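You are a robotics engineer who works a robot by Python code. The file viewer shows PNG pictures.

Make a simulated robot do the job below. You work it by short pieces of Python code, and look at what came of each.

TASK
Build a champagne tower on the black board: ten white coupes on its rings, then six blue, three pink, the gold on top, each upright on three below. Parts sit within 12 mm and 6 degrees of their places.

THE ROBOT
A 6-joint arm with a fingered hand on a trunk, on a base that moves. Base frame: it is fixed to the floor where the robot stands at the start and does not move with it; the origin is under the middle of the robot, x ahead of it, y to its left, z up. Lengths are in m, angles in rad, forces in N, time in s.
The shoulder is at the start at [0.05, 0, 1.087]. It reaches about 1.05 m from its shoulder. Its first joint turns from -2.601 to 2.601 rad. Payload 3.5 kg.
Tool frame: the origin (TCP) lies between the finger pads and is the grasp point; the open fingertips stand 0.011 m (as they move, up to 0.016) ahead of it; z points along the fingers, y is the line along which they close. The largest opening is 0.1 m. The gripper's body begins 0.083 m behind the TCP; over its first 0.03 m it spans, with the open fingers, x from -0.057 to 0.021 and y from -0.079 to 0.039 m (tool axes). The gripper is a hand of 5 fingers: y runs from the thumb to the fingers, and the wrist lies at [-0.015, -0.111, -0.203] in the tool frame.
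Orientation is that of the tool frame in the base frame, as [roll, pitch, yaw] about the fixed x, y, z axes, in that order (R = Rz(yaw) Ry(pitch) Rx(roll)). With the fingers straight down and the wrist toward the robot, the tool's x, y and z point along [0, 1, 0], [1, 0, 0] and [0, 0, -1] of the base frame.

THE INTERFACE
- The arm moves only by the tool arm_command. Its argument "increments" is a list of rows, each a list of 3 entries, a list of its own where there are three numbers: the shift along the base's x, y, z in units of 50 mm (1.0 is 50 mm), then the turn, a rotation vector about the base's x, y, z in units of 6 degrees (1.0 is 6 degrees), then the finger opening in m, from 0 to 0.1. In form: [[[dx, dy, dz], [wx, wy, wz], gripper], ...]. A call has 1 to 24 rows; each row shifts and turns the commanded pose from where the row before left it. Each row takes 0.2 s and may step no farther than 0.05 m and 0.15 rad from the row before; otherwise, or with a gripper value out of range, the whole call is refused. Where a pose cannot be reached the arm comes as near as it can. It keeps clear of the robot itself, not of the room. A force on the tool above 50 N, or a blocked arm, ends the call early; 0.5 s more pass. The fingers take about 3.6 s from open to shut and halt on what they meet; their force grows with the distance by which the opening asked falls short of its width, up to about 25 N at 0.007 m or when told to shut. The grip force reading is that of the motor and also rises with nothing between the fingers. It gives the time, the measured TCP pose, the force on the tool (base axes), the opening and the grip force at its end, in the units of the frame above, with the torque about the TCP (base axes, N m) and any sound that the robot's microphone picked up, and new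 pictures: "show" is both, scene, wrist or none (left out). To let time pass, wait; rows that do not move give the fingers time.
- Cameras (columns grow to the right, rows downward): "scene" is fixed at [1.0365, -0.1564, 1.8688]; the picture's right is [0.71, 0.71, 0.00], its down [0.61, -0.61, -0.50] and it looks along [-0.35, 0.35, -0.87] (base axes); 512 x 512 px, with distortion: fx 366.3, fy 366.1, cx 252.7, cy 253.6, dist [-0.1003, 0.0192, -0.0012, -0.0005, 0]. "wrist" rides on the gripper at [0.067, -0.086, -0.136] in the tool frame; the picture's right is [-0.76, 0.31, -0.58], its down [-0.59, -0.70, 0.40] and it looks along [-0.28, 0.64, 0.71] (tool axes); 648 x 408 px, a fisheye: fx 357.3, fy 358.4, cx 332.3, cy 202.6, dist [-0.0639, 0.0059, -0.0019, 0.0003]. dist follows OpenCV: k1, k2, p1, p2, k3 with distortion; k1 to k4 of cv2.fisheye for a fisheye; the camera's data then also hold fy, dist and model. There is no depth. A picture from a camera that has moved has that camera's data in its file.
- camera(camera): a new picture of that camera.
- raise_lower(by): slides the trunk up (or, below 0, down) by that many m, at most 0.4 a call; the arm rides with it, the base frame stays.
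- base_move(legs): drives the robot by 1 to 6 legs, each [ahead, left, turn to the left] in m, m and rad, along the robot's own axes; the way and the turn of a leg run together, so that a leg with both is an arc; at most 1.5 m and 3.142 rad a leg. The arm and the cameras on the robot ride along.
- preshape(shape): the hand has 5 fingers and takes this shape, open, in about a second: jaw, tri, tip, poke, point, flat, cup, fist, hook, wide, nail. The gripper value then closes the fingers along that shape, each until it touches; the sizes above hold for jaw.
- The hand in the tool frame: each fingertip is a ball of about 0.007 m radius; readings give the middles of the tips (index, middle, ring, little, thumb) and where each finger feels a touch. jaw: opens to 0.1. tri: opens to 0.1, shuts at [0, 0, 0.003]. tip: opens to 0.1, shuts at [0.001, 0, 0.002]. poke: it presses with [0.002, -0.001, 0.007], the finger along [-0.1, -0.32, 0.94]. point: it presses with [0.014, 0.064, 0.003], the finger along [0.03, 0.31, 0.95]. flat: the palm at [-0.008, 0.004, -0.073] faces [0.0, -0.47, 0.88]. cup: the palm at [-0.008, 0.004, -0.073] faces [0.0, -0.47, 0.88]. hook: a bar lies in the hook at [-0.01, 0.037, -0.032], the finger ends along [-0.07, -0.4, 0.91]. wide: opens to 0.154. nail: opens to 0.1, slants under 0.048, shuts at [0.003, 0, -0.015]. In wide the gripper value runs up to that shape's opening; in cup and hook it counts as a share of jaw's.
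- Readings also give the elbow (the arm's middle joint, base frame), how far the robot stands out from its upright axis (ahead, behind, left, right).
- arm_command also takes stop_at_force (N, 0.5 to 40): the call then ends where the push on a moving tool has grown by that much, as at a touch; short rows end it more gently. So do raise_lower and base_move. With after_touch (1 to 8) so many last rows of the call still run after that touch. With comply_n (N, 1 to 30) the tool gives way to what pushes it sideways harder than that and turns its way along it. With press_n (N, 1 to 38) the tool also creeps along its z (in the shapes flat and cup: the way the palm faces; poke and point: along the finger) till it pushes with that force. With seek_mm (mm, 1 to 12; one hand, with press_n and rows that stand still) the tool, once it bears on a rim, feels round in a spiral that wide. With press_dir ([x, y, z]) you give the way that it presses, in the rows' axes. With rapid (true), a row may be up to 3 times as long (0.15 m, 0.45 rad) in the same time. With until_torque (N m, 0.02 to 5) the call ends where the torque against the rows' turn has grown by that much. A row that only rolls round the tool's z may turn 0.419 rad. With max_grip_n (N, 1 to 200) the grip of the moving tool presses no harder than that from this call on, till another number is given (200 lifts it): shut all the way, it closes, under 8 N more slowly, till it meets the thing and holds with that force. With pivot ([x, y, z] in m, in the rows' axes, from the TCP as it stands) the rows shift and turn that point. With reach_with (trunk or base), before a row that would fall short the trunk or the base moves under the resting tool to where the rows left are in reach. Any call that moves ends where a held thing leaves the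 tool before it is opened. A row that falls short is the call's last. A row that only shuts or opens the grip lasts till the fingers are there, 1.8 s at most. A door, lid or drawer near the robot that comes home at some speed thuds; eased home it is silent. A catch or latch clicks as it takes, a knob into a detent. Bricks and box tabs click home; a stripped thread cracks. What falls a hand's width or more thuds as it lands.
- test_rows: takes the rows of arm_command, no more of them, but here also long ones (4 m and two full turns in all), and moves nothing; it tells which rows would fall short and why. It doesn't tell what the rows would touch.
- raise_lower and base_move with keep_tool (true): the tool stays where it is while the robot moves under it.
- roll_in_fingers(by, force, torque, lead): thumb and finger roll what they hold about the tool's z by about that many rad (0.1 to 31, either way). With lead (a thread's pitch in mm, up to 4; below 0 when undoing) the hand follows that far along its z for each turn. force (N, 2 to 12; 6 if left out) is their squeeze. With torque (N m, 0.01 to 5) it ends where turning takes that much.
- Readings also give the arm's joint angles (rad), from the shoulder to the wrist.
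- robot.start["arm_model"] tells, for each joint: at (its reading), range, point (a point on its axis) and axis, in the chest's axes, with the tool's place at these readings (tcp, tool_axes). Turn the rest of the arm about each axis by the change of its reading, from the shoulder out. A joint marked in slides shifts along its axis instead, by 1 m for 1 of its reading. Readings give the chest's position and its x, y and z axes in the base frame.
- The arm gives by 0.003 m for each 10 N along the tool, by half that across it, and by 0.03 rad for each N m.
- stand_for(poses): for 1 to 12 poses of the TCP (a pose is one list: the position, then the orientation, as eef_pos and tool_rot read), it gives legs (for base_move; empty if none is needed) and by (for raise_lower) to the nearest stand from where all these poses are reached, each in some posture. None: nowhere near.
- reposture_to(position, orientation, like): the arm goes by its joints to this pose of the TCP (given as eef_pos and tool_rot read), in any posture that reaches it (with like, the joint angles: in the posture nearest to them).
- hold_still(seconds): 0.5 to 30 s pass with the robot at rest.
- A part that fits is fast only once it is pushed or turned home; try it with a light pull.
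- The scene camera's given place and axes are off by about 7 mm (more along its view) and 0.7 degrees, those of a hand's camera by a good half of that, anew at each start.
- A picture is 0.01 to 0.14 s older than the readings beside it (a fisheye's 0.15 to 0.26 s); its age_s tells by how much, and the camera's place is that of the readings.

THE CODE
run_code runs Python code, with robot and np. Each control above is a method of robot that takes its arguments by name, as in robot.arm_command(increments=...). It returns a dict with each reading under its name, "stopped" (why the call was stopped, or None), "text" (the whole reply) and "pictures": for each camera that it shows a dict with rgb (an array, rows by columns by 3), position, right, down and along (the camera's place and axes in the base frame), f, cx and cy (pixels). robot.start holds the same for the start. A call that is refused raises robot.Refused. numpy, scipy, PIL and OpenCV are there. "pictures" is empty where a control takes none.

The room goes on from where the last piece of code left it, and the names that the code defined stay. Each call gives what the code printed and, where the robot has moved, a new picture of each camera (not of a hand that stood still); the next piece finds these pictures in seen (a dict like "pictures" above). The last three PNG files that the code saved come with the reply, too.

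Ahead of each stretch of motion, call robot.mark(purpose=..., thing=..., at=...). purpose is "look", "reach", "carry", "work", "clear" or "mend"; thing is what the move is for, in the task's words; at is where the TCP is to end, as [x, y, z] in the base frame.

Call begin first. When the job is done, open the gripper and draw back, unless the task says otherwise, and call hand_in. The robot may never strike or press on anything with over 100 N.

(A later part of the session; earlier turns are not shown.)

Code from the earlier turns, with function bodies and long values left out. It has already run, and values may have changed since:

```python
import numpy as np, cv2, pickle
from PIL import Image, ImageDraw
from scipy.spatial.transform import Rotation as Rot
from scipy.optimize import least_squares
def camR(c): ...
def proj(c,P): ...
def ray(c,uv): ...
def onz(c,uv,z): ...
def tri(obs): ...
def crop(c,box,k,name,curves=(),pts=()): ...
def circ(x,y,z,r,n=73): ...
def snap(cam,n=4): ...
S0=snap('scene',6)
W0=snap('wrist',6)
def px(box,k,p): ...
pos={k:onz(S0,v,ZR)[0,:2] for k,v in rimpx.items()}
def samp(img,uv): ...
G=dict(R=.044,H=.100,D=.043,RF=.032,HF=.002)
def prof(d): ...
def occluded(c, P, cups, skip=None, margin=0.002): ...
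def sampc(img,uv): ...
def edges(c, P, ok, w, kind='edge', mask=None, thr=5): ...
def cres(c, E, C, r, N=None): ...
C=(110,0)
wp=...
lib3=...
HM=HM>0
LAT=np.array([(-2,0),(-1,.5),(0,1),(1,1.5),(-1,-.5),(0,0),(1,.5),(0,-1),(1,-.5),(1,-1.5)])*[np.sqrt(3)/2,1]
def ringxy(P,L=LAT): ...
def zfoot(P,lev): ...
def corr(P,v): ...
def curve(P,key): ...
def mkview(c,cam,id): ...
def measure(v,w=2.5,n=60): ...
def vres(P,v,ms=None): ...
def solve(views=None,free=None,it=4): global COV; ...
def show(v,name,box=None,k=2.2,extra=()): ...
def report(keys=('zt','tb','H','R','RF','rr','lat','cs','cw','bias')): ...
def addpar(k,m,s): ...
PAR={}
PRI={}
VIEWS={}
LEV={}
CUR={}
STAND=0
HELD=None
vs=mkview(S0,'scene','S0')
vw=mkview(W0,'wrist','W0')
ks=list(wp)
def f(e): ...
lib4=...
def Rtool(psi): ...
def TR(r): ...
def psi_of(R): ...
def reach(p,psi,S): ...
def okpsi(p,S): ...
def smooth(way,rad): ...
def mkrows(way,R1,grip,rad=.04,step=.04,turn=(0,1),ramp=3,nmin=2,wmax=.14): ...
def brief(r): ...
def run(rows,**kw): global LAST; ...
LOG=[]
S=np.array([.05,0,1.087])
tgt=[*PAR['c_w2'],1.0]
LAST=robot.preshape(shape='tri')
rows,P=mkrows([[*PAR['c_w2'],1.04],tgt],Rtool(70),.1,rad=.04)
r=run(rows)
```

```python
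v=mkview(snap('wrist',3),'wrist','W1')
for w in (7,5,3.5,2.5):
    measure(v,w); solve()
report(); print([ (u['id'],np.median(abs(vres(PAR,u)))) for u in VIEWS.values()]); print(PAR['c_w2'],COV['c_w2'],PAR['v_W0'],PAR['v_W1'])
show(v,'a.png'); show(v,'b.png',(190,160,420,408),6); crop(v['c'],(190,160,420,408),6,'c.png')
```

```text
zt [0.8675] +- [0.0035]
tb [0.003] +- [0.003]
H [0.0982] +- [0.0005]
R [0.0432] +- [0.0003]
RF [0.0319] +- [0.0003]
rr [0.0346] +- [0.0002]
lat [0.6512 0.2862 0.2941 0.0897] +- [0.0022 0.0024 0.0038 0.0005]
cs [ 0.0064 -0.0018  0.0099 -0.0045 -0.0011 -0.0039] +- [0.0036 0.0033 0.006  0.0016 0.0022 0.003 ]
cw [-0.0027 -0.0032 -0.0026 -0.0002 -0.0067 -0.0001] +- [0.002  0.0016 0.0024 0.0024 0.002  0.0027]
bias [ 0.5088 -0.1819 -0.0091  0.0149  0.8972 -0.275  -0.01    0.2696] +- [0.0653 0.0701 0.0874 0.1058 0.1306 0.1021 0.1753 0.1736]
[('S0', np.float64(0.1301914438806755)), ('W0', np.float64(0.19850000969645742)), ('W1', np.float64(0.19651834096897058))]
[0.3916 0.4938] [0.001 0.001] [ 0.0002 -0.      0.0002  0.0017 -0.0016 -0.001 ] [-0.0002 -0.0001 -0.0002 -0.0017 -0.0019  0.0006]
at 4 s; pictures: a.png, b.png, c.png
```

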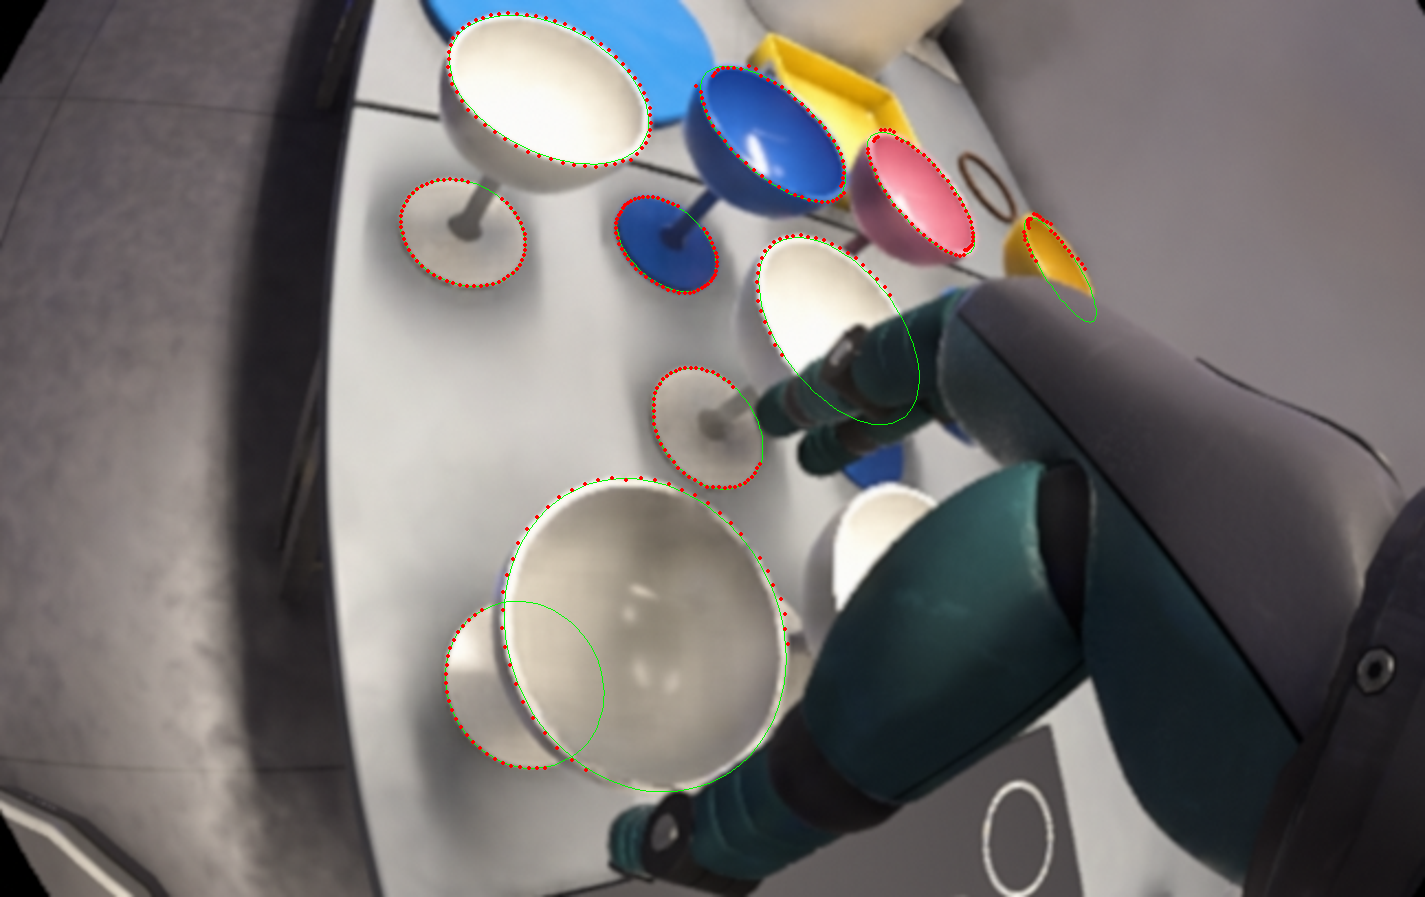

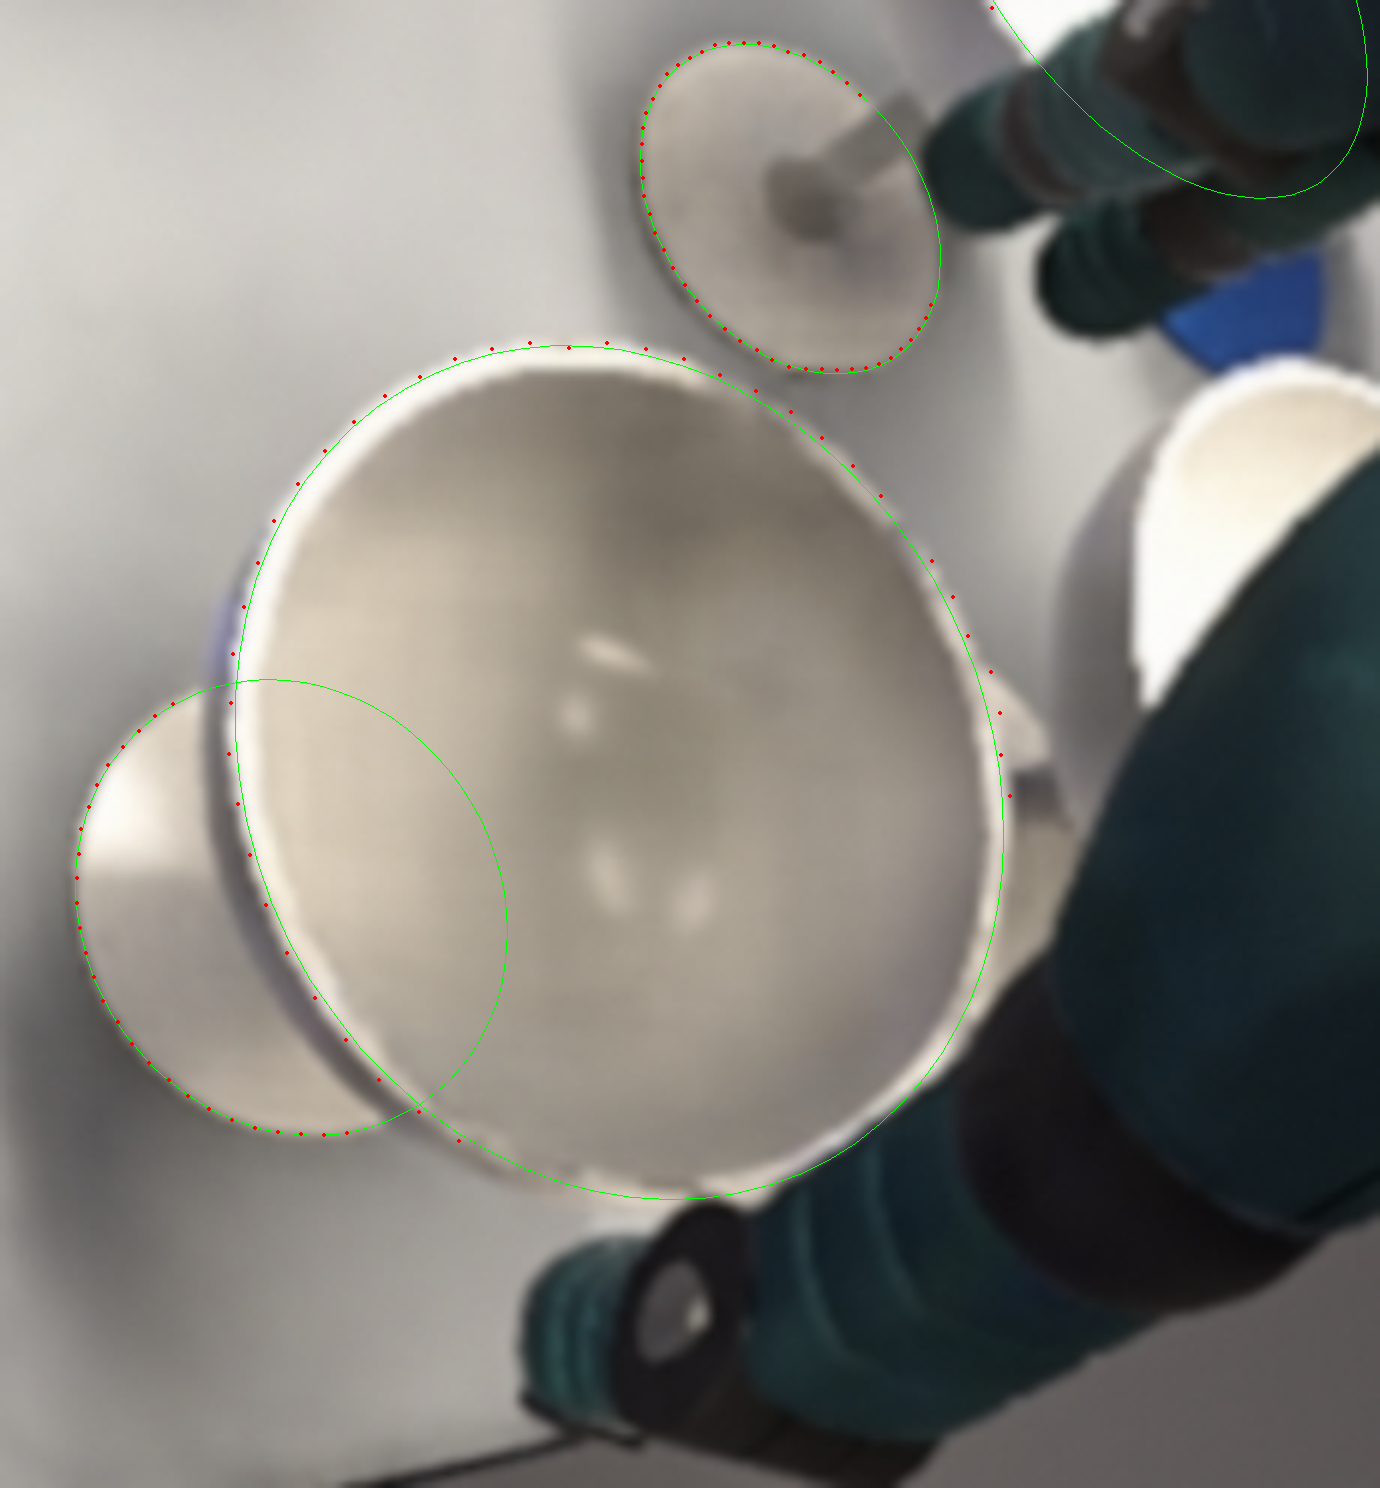

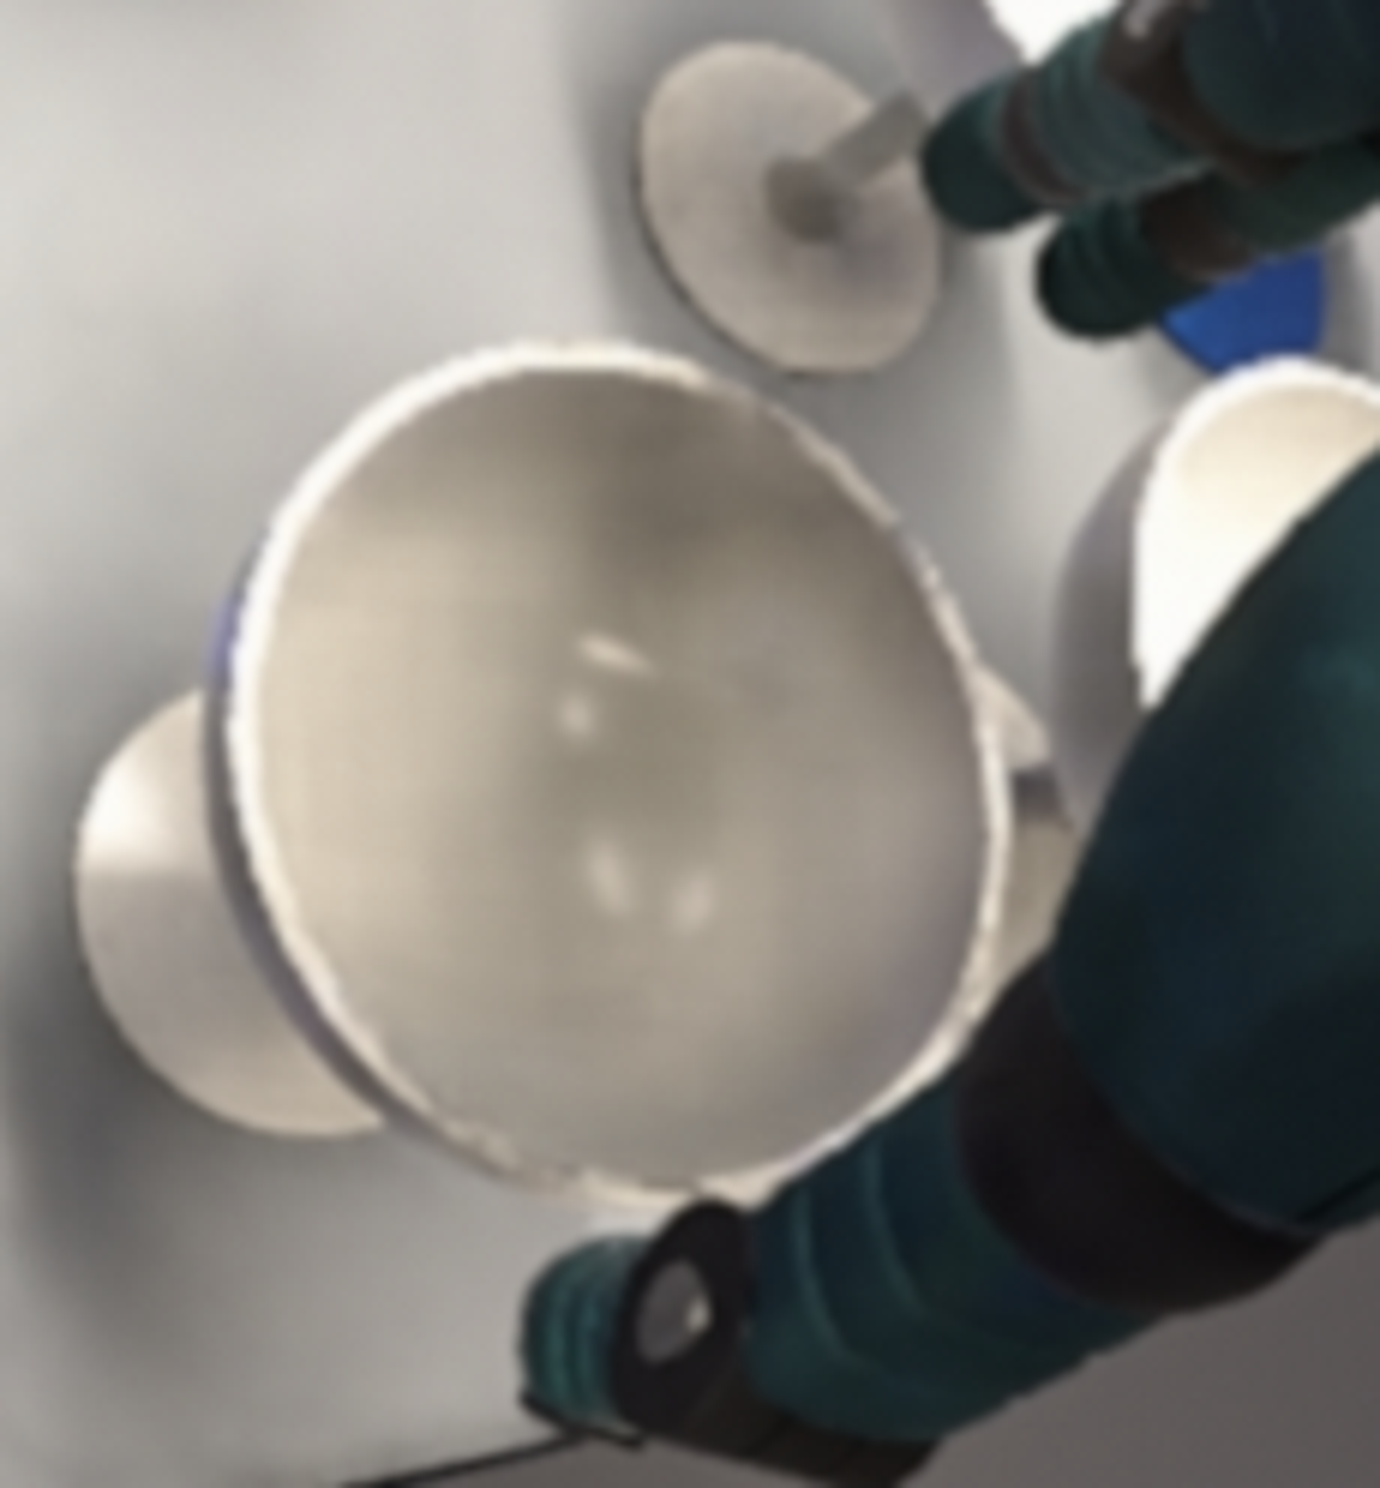

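```python
def tipcurves(c,r):
    p0,R0=TR(r); cur=[]
    for t in (np.array(r['fingertips'])@R0.T+p0)[[0,1,4]]:
        d=t-c['position']; d/=np.linalg.norm(d); a=np.cross(d,[0,0,1]); a/=np.linalg.norm(a); b=np.cross(d,a); th=np.linspace(0,6.3,40)[:,None]
        cur.append((proj(c,t+.007*(a*np.cos(th)+b*np.sin(th))),'red'))
    return cur
c=corr(PAR,v); c['rgb']=255*(c['rgb']/255)**.6
crop(c,(250,120,480,408),5,'a.png',tipcurves(c,LAST))
c=corr(PAR,v); cur=[]
G['D']=.041
for k in ('w1','b1','p1'):
    for d in (0,.005,.01,.015,.02,.03,.038): cur.append((proj(c,circ(*PAR['c_'+k],.9657-d,prof(d))),'lime'))
crop(c,(180,0,460,140),5.5,'b.png',cur)
p0,R0=TR(LAST); print((c['position']-p0)@R0, (v['c']['position']-p0)@R0)
```

```text
[ 0.072  -0.0854 -0.138 ] [ 0.0671 -0.085  -0.1366]
at 4 s; pictures: a.png, b.png
```

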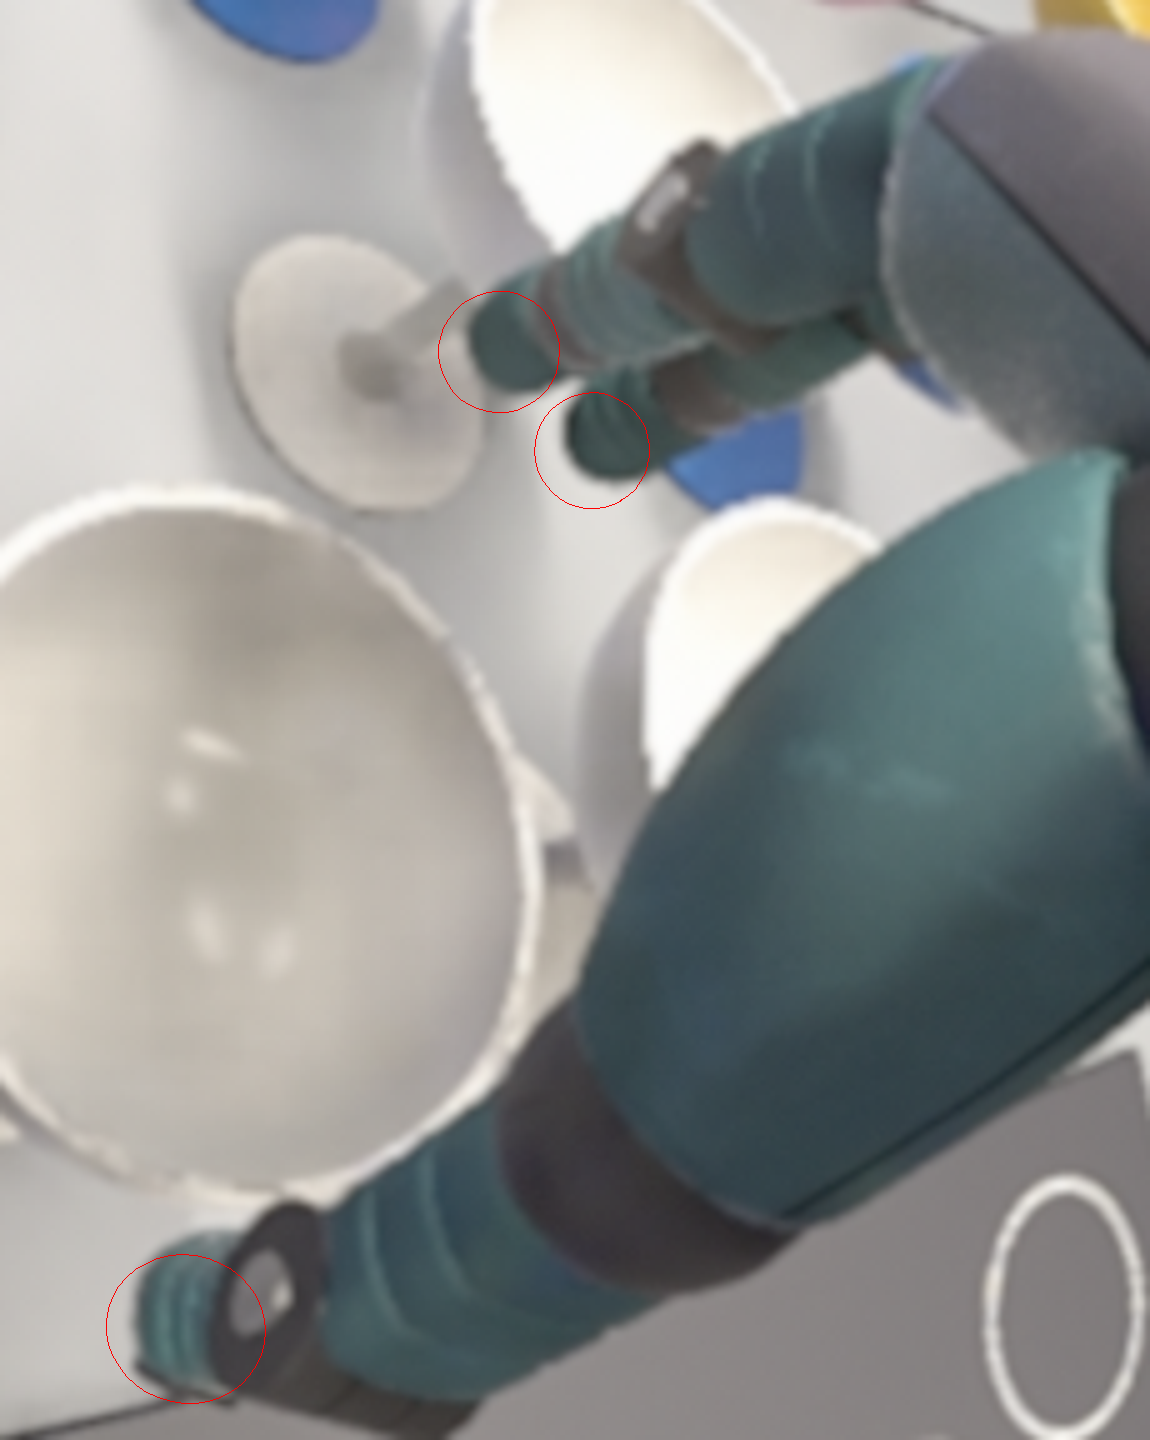

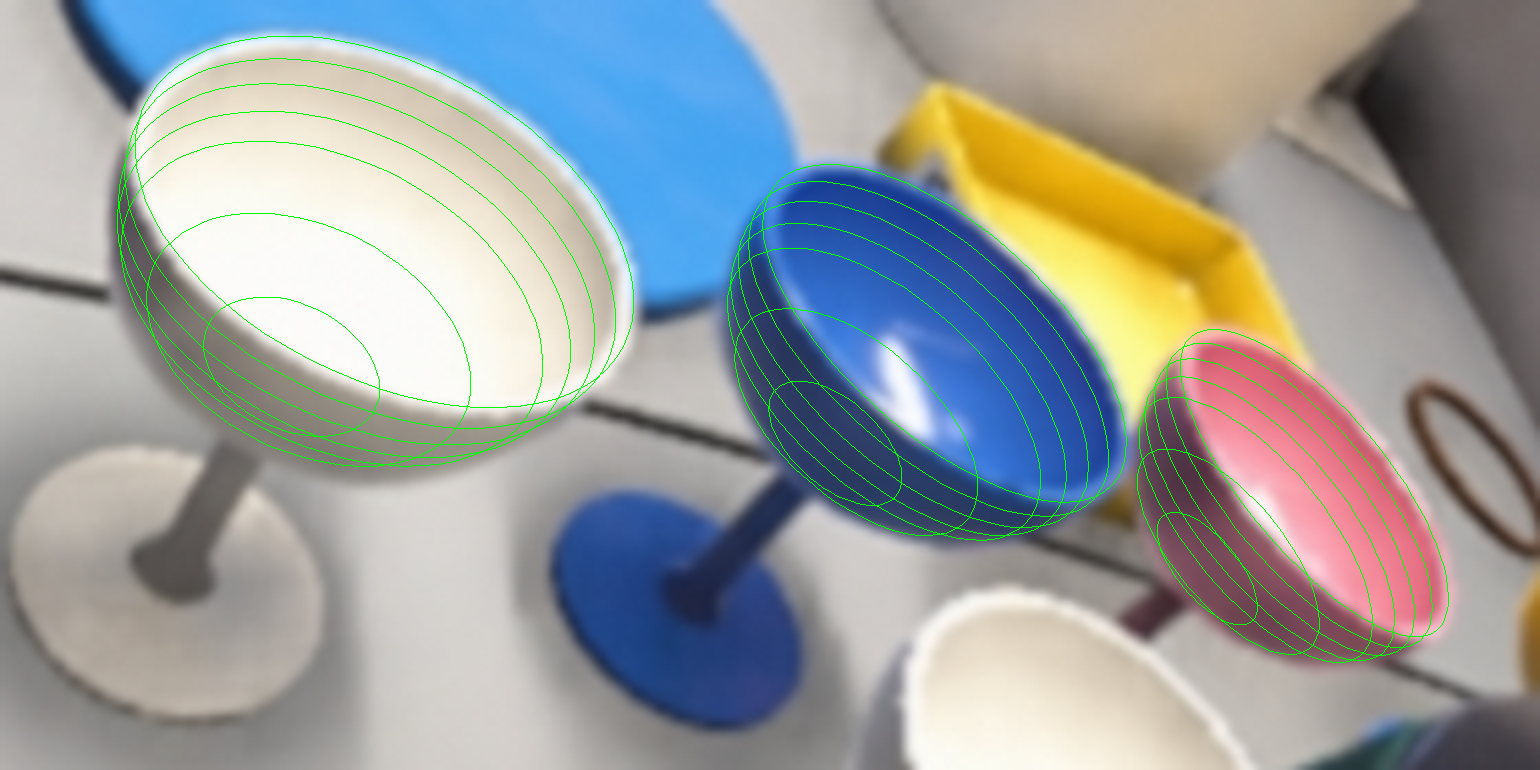

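```python
G['D']=.044
R1=Rtool(70); tgt=np.array([*PAR['c_w2'],.9575])+.0007*R1[:,1]
robot.mark(purpose='reach',thing='white coupe',at=tgt.tolist())
rows,P=mkrows([tgt+[0,0,.027],tgt],R1,.1,rad=.008,step=.012,ramp=1)
r=run(rows)
v=mkview(snap('wrist',3),'wrist','W2')
for w in (6,4,2.5):
    measure(v,w); solve()
p0,R0=TR(LAST); print('rim in tool',(curve(PAR,('rim','w2'))[0]-p0-PAR['v_W2'][:3])@R0, PAR['v_W2']); report(('zt','H','R','cw'))
show(v,'a.png',(190,130,450,408),5,tipcurves(corr(PAR,v),LAST))
```

```text
t 6.0 pos [0.392, 0.4936, 0.9585] rot [-3.14, -0.002, 2.8] F [-1.1, -0.1, -0.7] T [-0.01, -0.03, -0.02] gap 0.1 gf 0.0 stop None {"joints allow a turn about the tool's z of": [2.269, -0.698]}
rim in tool [ 0.0013 -0.     -0.0057] [ 0.0004 -0.0004  0.0004  0.0012  0.0007  0.0018]
zt [0.8666] +- [0.0034]
H [0.0985] +- [0.0005]
R [0.0434] +- [0.0002]
cw [-0.0029 -0.0027 -0.0029 -0.001  -0.006  -0.0002] +- [0.0019 0.0016 0.0024 0.0023 0.0019 0.0026]
at 6 s; pictures: scene, wrist, a.png
```

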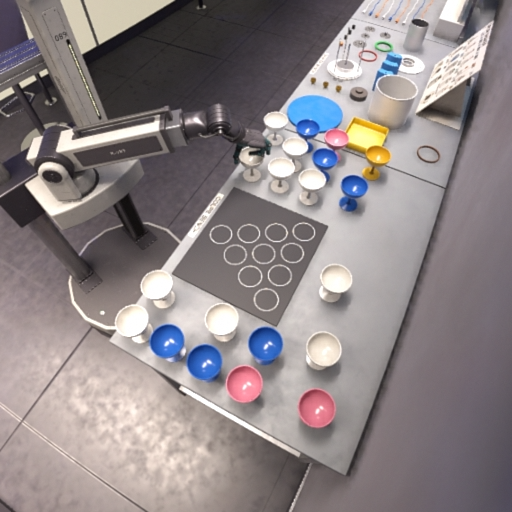

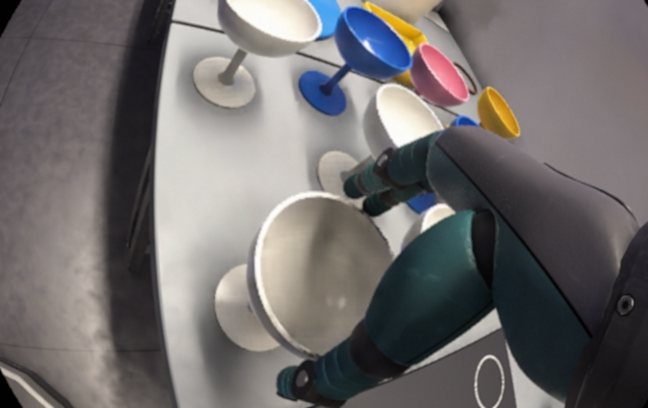

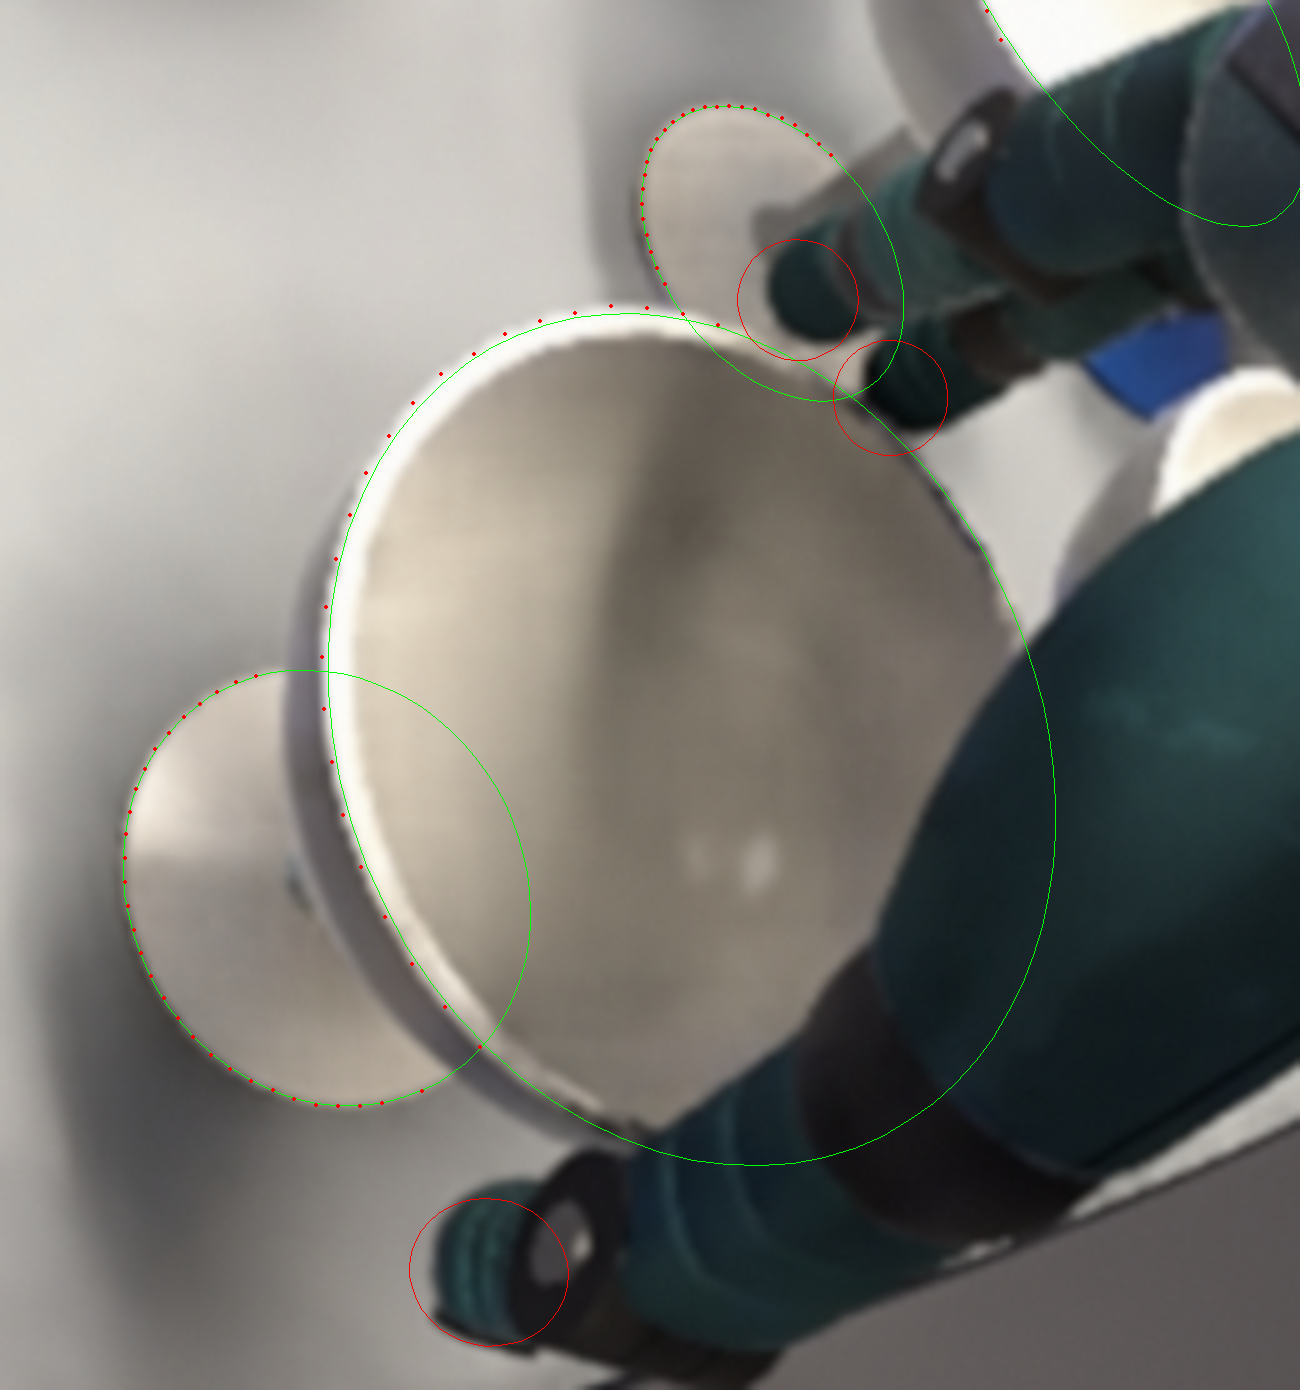

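```python
Z=[0,0,0]
d=np.array([0,0,-.003])+.001*R0[:,0]
r=run([[(d/.05).tolist(),Z,.1],[Z,Z,.1],[Z,Z,.075],[Z,Z,.075],[Z,Z,.075]],max_grip_n=8); print(r['text'])
lib5=r'''
def toolcam(c):
    # the corrected hand camera in the tool frame
    d=dict(c); e=PAR['cw']; d['position']=CT[0]+CT[1].T@e[:3]; d['right'],d['down'],d['along']=Rot.from_rotvec(e[3:]).as_matrix()@CT[1]; return d
def heldfit(c,col,x0=(0,0,-.008,0,0),name=None):
    t=toolcam(c); x=np.array(x0,float); H=PAR['H'][0]; b=PAR['bias']; j=0 if col=='w' else 1
    def geo(x):
        N=np.array([x[3],x[4],1.]); N/=np.linalg.norm(N); a=np.cross([0,1,0],N); a/=np.linalg.norm(a); bb=np.cross(N,a)
        th=np.linspace(0,2*np.pi,120,endpoint=False)[:,None]; U=a*np.cos(th)+bb*np.sin(th)
        return N,x[:3]+N*.0005,x[:3]+N*(H-.0015),U
    for w in (10,7,4,2.5,2.5):
        N,C1,C2,U=geo(x); P1=C1+U*PAR['R'][0]; P2=C2+U*PAR['RF'][0]
        d=P2-t['position']; d/=np.linalg.norm(d,axis=1)[:,None]
        ok=np.linalg.norm(np.cross(C1-t['position'],d),axis=1)>PAR['R'][0]+.003+w*.0003
        E1=edges(t,P1,np.ones(120,bool),w,'bright' if col=='w' else 'edge',HM,5); E2=edges(t,P2,ok,w,'edge',HM,4)
        f=lambda x:np.r_[SG*cres(t,E1,geo(x)[1],PAR['R'][0],geo(x)[0])-b[4+j],(SG*cres(t,E2,geo(x)[2],PAR['RF'][0],geo(x)[0])-b[6+j]) if len(E2) else [],(x-x0)/[.005,.005,.005,.1,.1]]
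        o=least_squares(f,x,loss='cauchy',f_scale=max(.7,w/4),x_scale=[.001,.001,.001,.01,.01]); x=o.x
    N,C1,C2,U=geo(x)
    if name: crop(t,(170,150,420,408),4,name,[(proj(t,C1+U*PAR['R'][0]),'lime'),(proj(t,C2+U*PAR['RF'][0]),'lime')],[(E1,'red'),(E2,'red')])
    print('held: rim',x[:3],'foot',x[:3]+N*H,'tilt deg',np.degrees(x[3:]).round(2),'n',len(E1),len(E2),'res',np.median(abs(o.fun)).round(2))
    return x
'''
open('lib5.py','w').write(lib5); exec(lib5)
L=[]
for vid,rr in (('W0',robot.start),('W1',LOG[0]),('W2',LOG[1])):
    p0,R0=TR(rr); u=VIEWS[vid]; L.append(((u['c']['position']-p0)@R0,u['R']@R0)); print(L[-1][0],L[-1][1].ravel())
CT=(np.mean([l[0] for l in L],0),Rot.from_matrix([l[1] for l in L]).mean().as_matrix())
t=toolcam(W0); SG=np.sign(cres(t,proj(t,[[.05,0,0]]),np.zeros(3),.044)[0])
heldfit(VIEWS['W2']['c'],'w')
c=snap('wrist',3); hx=heldfit(c,'w',name='a.png')
```

```text
t 8.1 pos [0.3923, 0.4934, 0.9562] rot [-3.14, -0.002, 2.8] F [-0.2, 0.5, 1.8] T [-0.01, -0.02, 0.01] gap 0.0782 gf 7.6 stop None {'mean force': [0.02, -0.1, 0.35], 'touch': [[0.0089, 0.0393, -0.0039], [-0.0069, 0.0411, 0.0043], None, None, [0.0003, -0.0451, 0.004]], "joints allow a turn about the tool's z of": [2.269, -0.698]}
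time_s: 8.1
eef_pos: [0.3923, 0.4934, 0.9562]
tool_rot: [-3.14, -0.002, 2.8]
ft_force: [-0.2, 0.5, 1.8]
mean force: [0.02, -0.1, 0.35]
ft_torque: [-0.01, -0.02, 0.01]
finger_gap: 0.0782
grip_force: 7.6
shape: tri
fingertips: [[0.0095, 0.0443, 0.003], [-0.0089, 0.0458, 0.0041], [-0.0227, -0.0189, -0.0499], [-0.0315, -0.0188, -0.0593], [-0.0006, -0.0513, 0.0026]]
touch: [[0.0089, 0.0393, -0.0039], [-0.0069, 0.0411, 0.0043], -, -, [0.0003, -0.0451, 0.004]]
joint angles: [-0.873, 1.716, 0.0, 0.024, 0.237, -1.117, -0.394]
elbow: [0.3101, 0.3074, 1.1451]
joints allow a turn about the tool's z of: [2.269, -0.698]
trunk travel left (down, up): [-0.582, 0.128]
robot x, y, heading: [0.0007, 0.0006, 0.004]
stands out: [0.459, 0.31, 0.558, 0.31]
chest position: [-0.0011, 0.0012, 1.086]
chest axes: [[1.0, 0.0, 0.0012], [0.0, 1.0, -0.0016], [-0.0012, 0.0016, 1.0]]
[ 0.0684 -0.0865 -0.1376] [-0.758   0.3068 -0.5756 -0.5886 -0.702   0.401  -0.2811  0.6427  0.7126]
[ 0.0671 -0.085  -0.1366] [-0.7565  0.3084 -0.5768 -0.5901 -0.7019  0.3987 -0.2819  0.642   0.713 ]
[ 0.0677 -0.0852 -0.1368] [-0.7569  0.3061 -0.5774 -0.5881 -0.7043  0.3976 -0.2849  0.6406  0.7131]
held: rim [ 0.0016 -0.0005 -0.0068] foot [ 0.0012 -0.0003  0.0916] tilt deg [-0.2   0.14] n 48 56 res 0.15
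held: rim [ 0.0022 -0.0025 -0.009 ] foot [ 0.0019 -0.0021  0.0895] tilt deg [-0.18  0.22] n 48 55 res 0.13
at 8 s; pictures: scene, wrist, a.png
```

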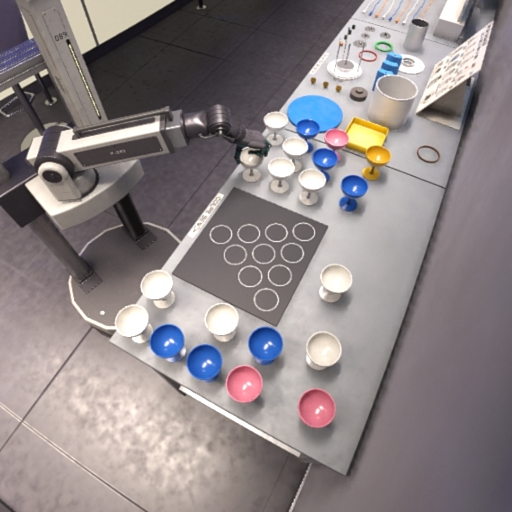

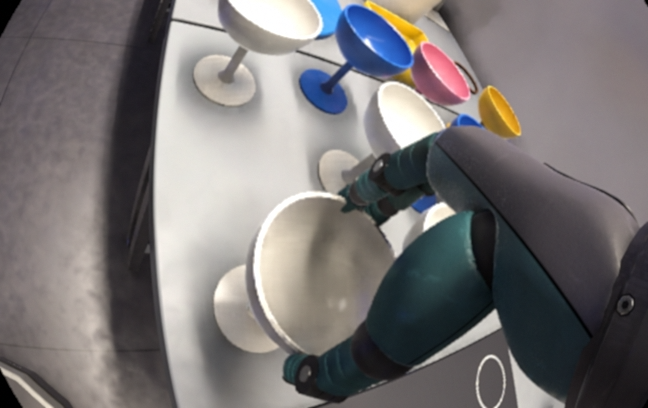

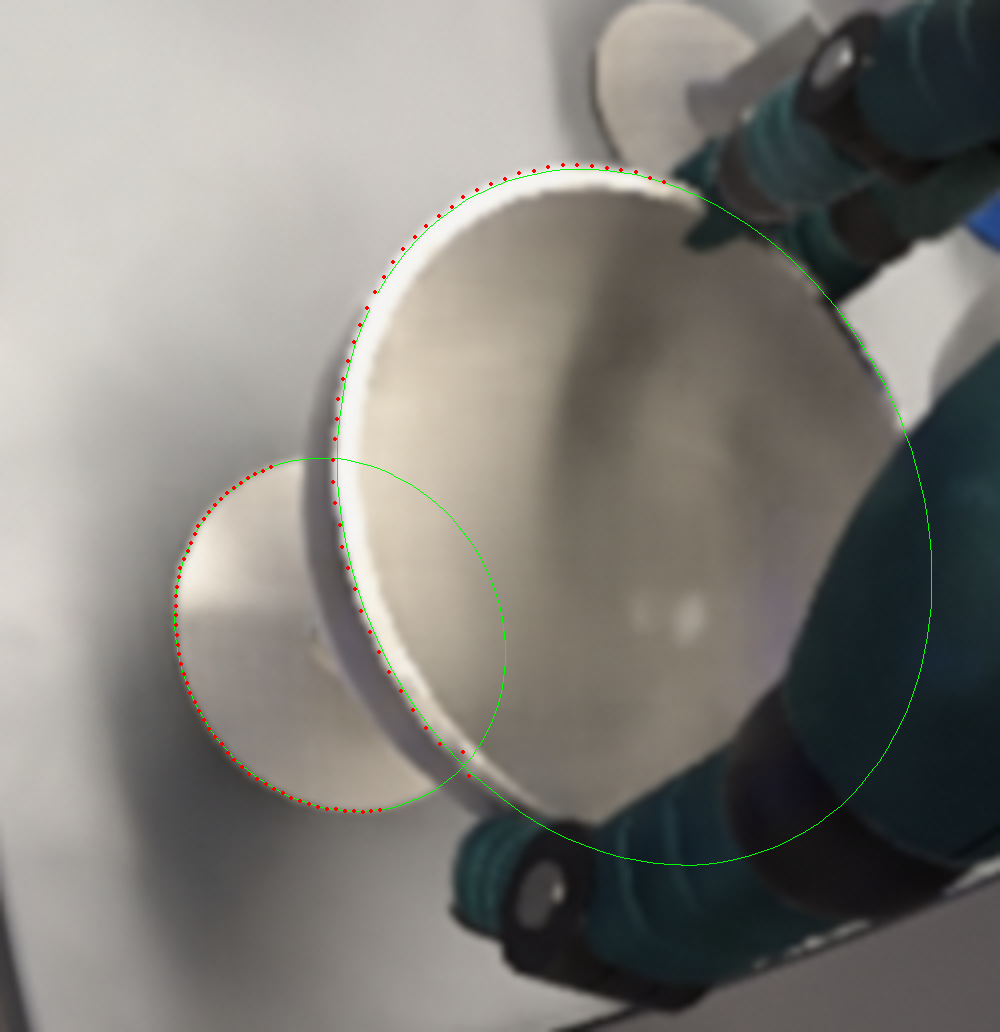

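```python
a=crop(255*(c['rgb']/255)**.55,(320,140,430,240),8,None); b=crop(255*(VIEWS['W2']['c']['rgb']/255)**.55,(320,140,430,240),8,None)
Image.fromarray(np.hstack([np.array(b),np.array(a)])).save('a.png')
s=snap('scene',3); crop(255*(s['rgb']/255)**.7,(215,105,295,190),12,'b.png')
```

```text
at 8 s; pictures: a.png, b.png
```

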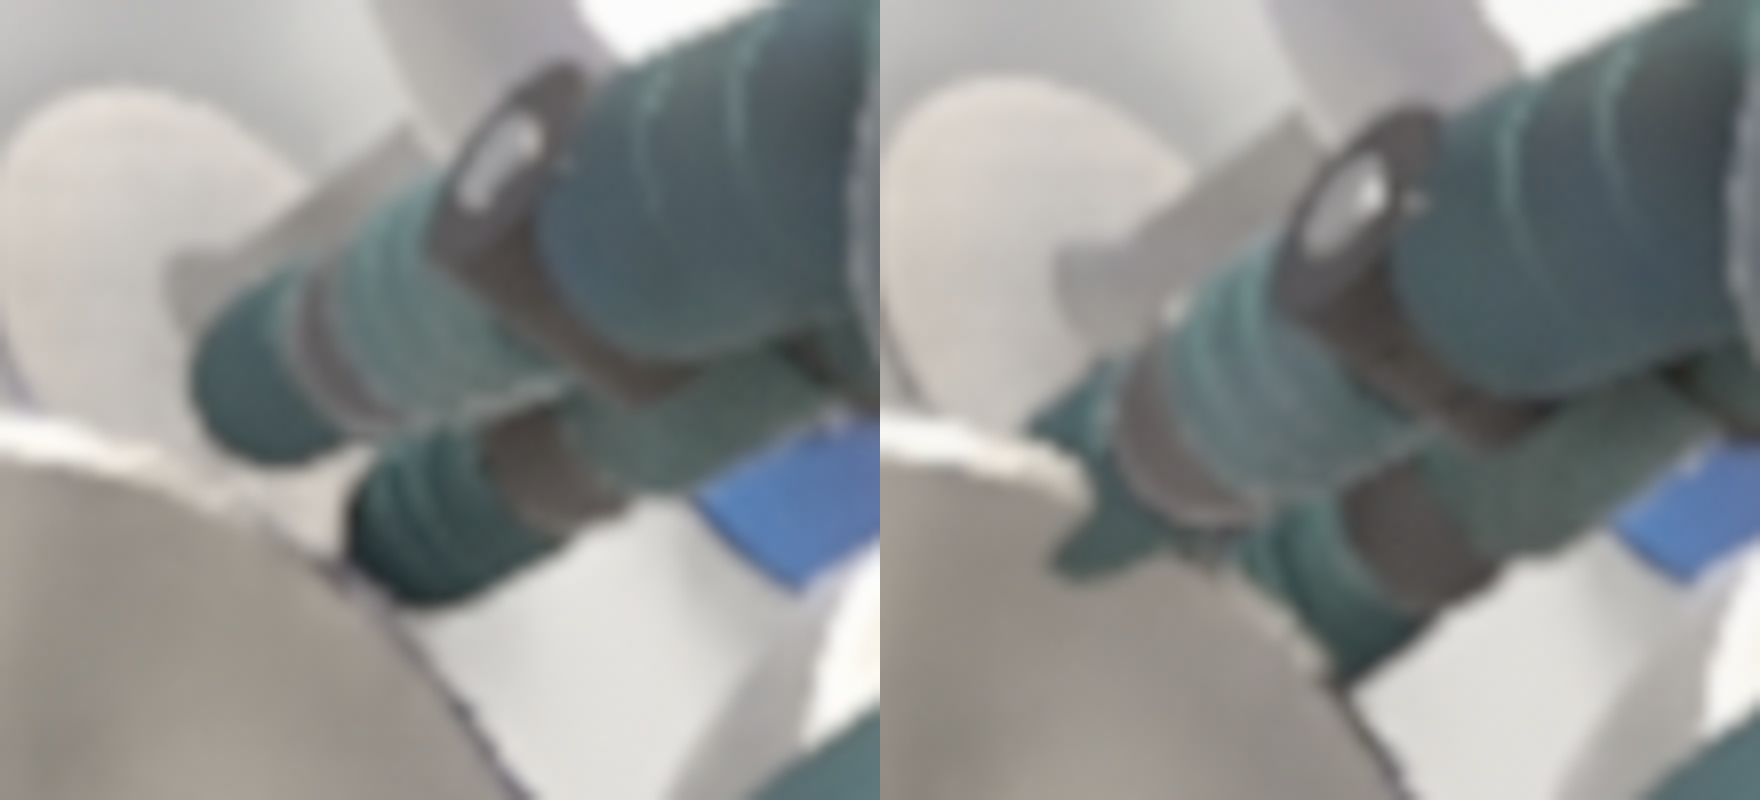

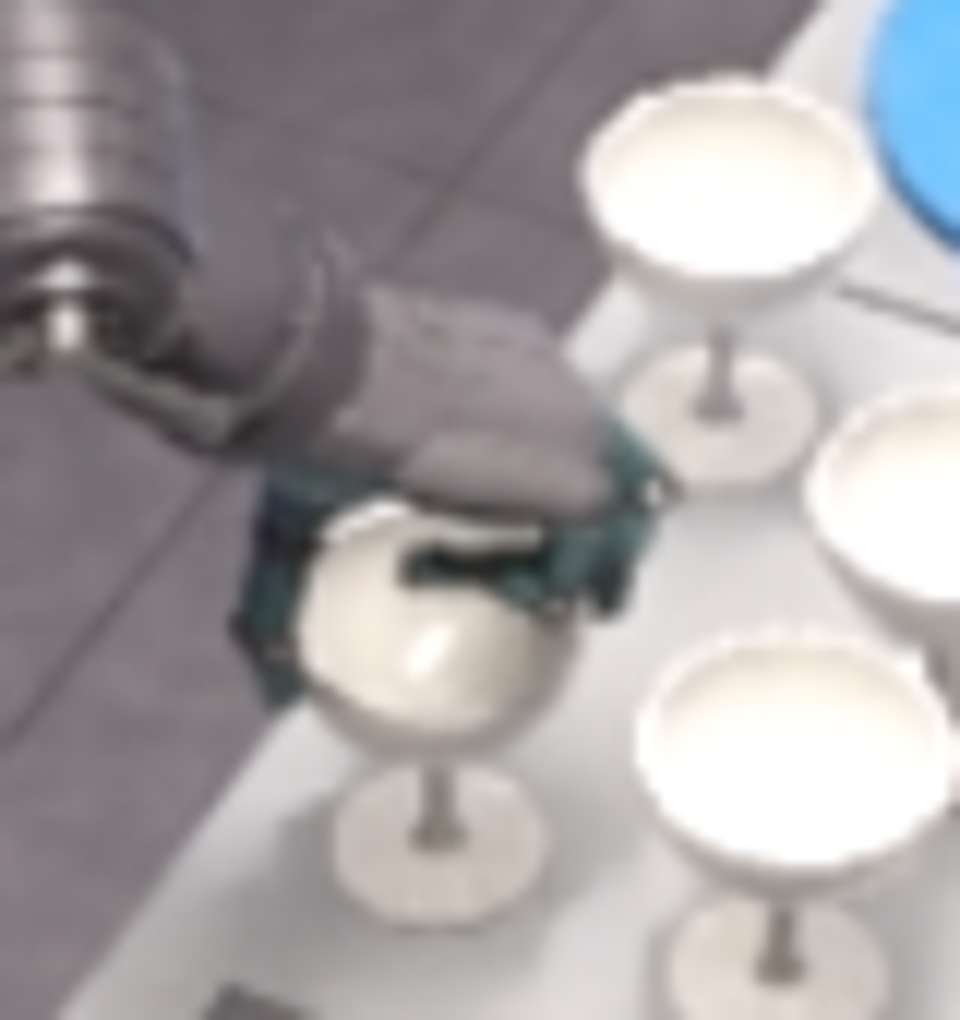

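```python
RG=ringxy(PAR)
robot.mark(purpose='carry',thing='white coupe',at=[*map(float,RG[3]),.959])
p0,R0=TR(LAST); ZPICK=p0[2]
rows,P=mkrows([p0+[0,0,.025]],R0,.075,step=.01,ramp=1)
r=run(rows); print(r['fingertips'])
c=snap('wrist',3); hx=heldfit(c,'w',hx,name='a.png')
```

```text
t 9.2 pos [0.3922, 0.4929, 0.9796] rot [-3.14, -0.002, 2.8] F [0.6, -1.3, 0.2] T [0.02, 0.01, -0.02] gap 0.0782 gf 8.6 stop None {'touch': [[0.0093, 0.0398, -0.0043], [-0.0068, 0.0408, 0.0046], None, None, [0.0011, -0.0453, 0.003]], "joints allow a turn about the tool's z of": [2.094, -0.698]}
[[0.0094, 0.0452, 0.0025], [-0.0089, 0.0458, 0.0041], [-0.0228, -0.0199, -0.0544], [-0.0323, -0.0165, -0.0628], [0.0, -0.05, 0.0034]]
held: rim [ 0.0023 -0.002  -0.0089] foot [ 0.0038 -0.0019  0.0896] tilt deg [0.85 0.07] n 48 59 res 0.18
at 9 s; pictures: scene, wrist, a.png
```

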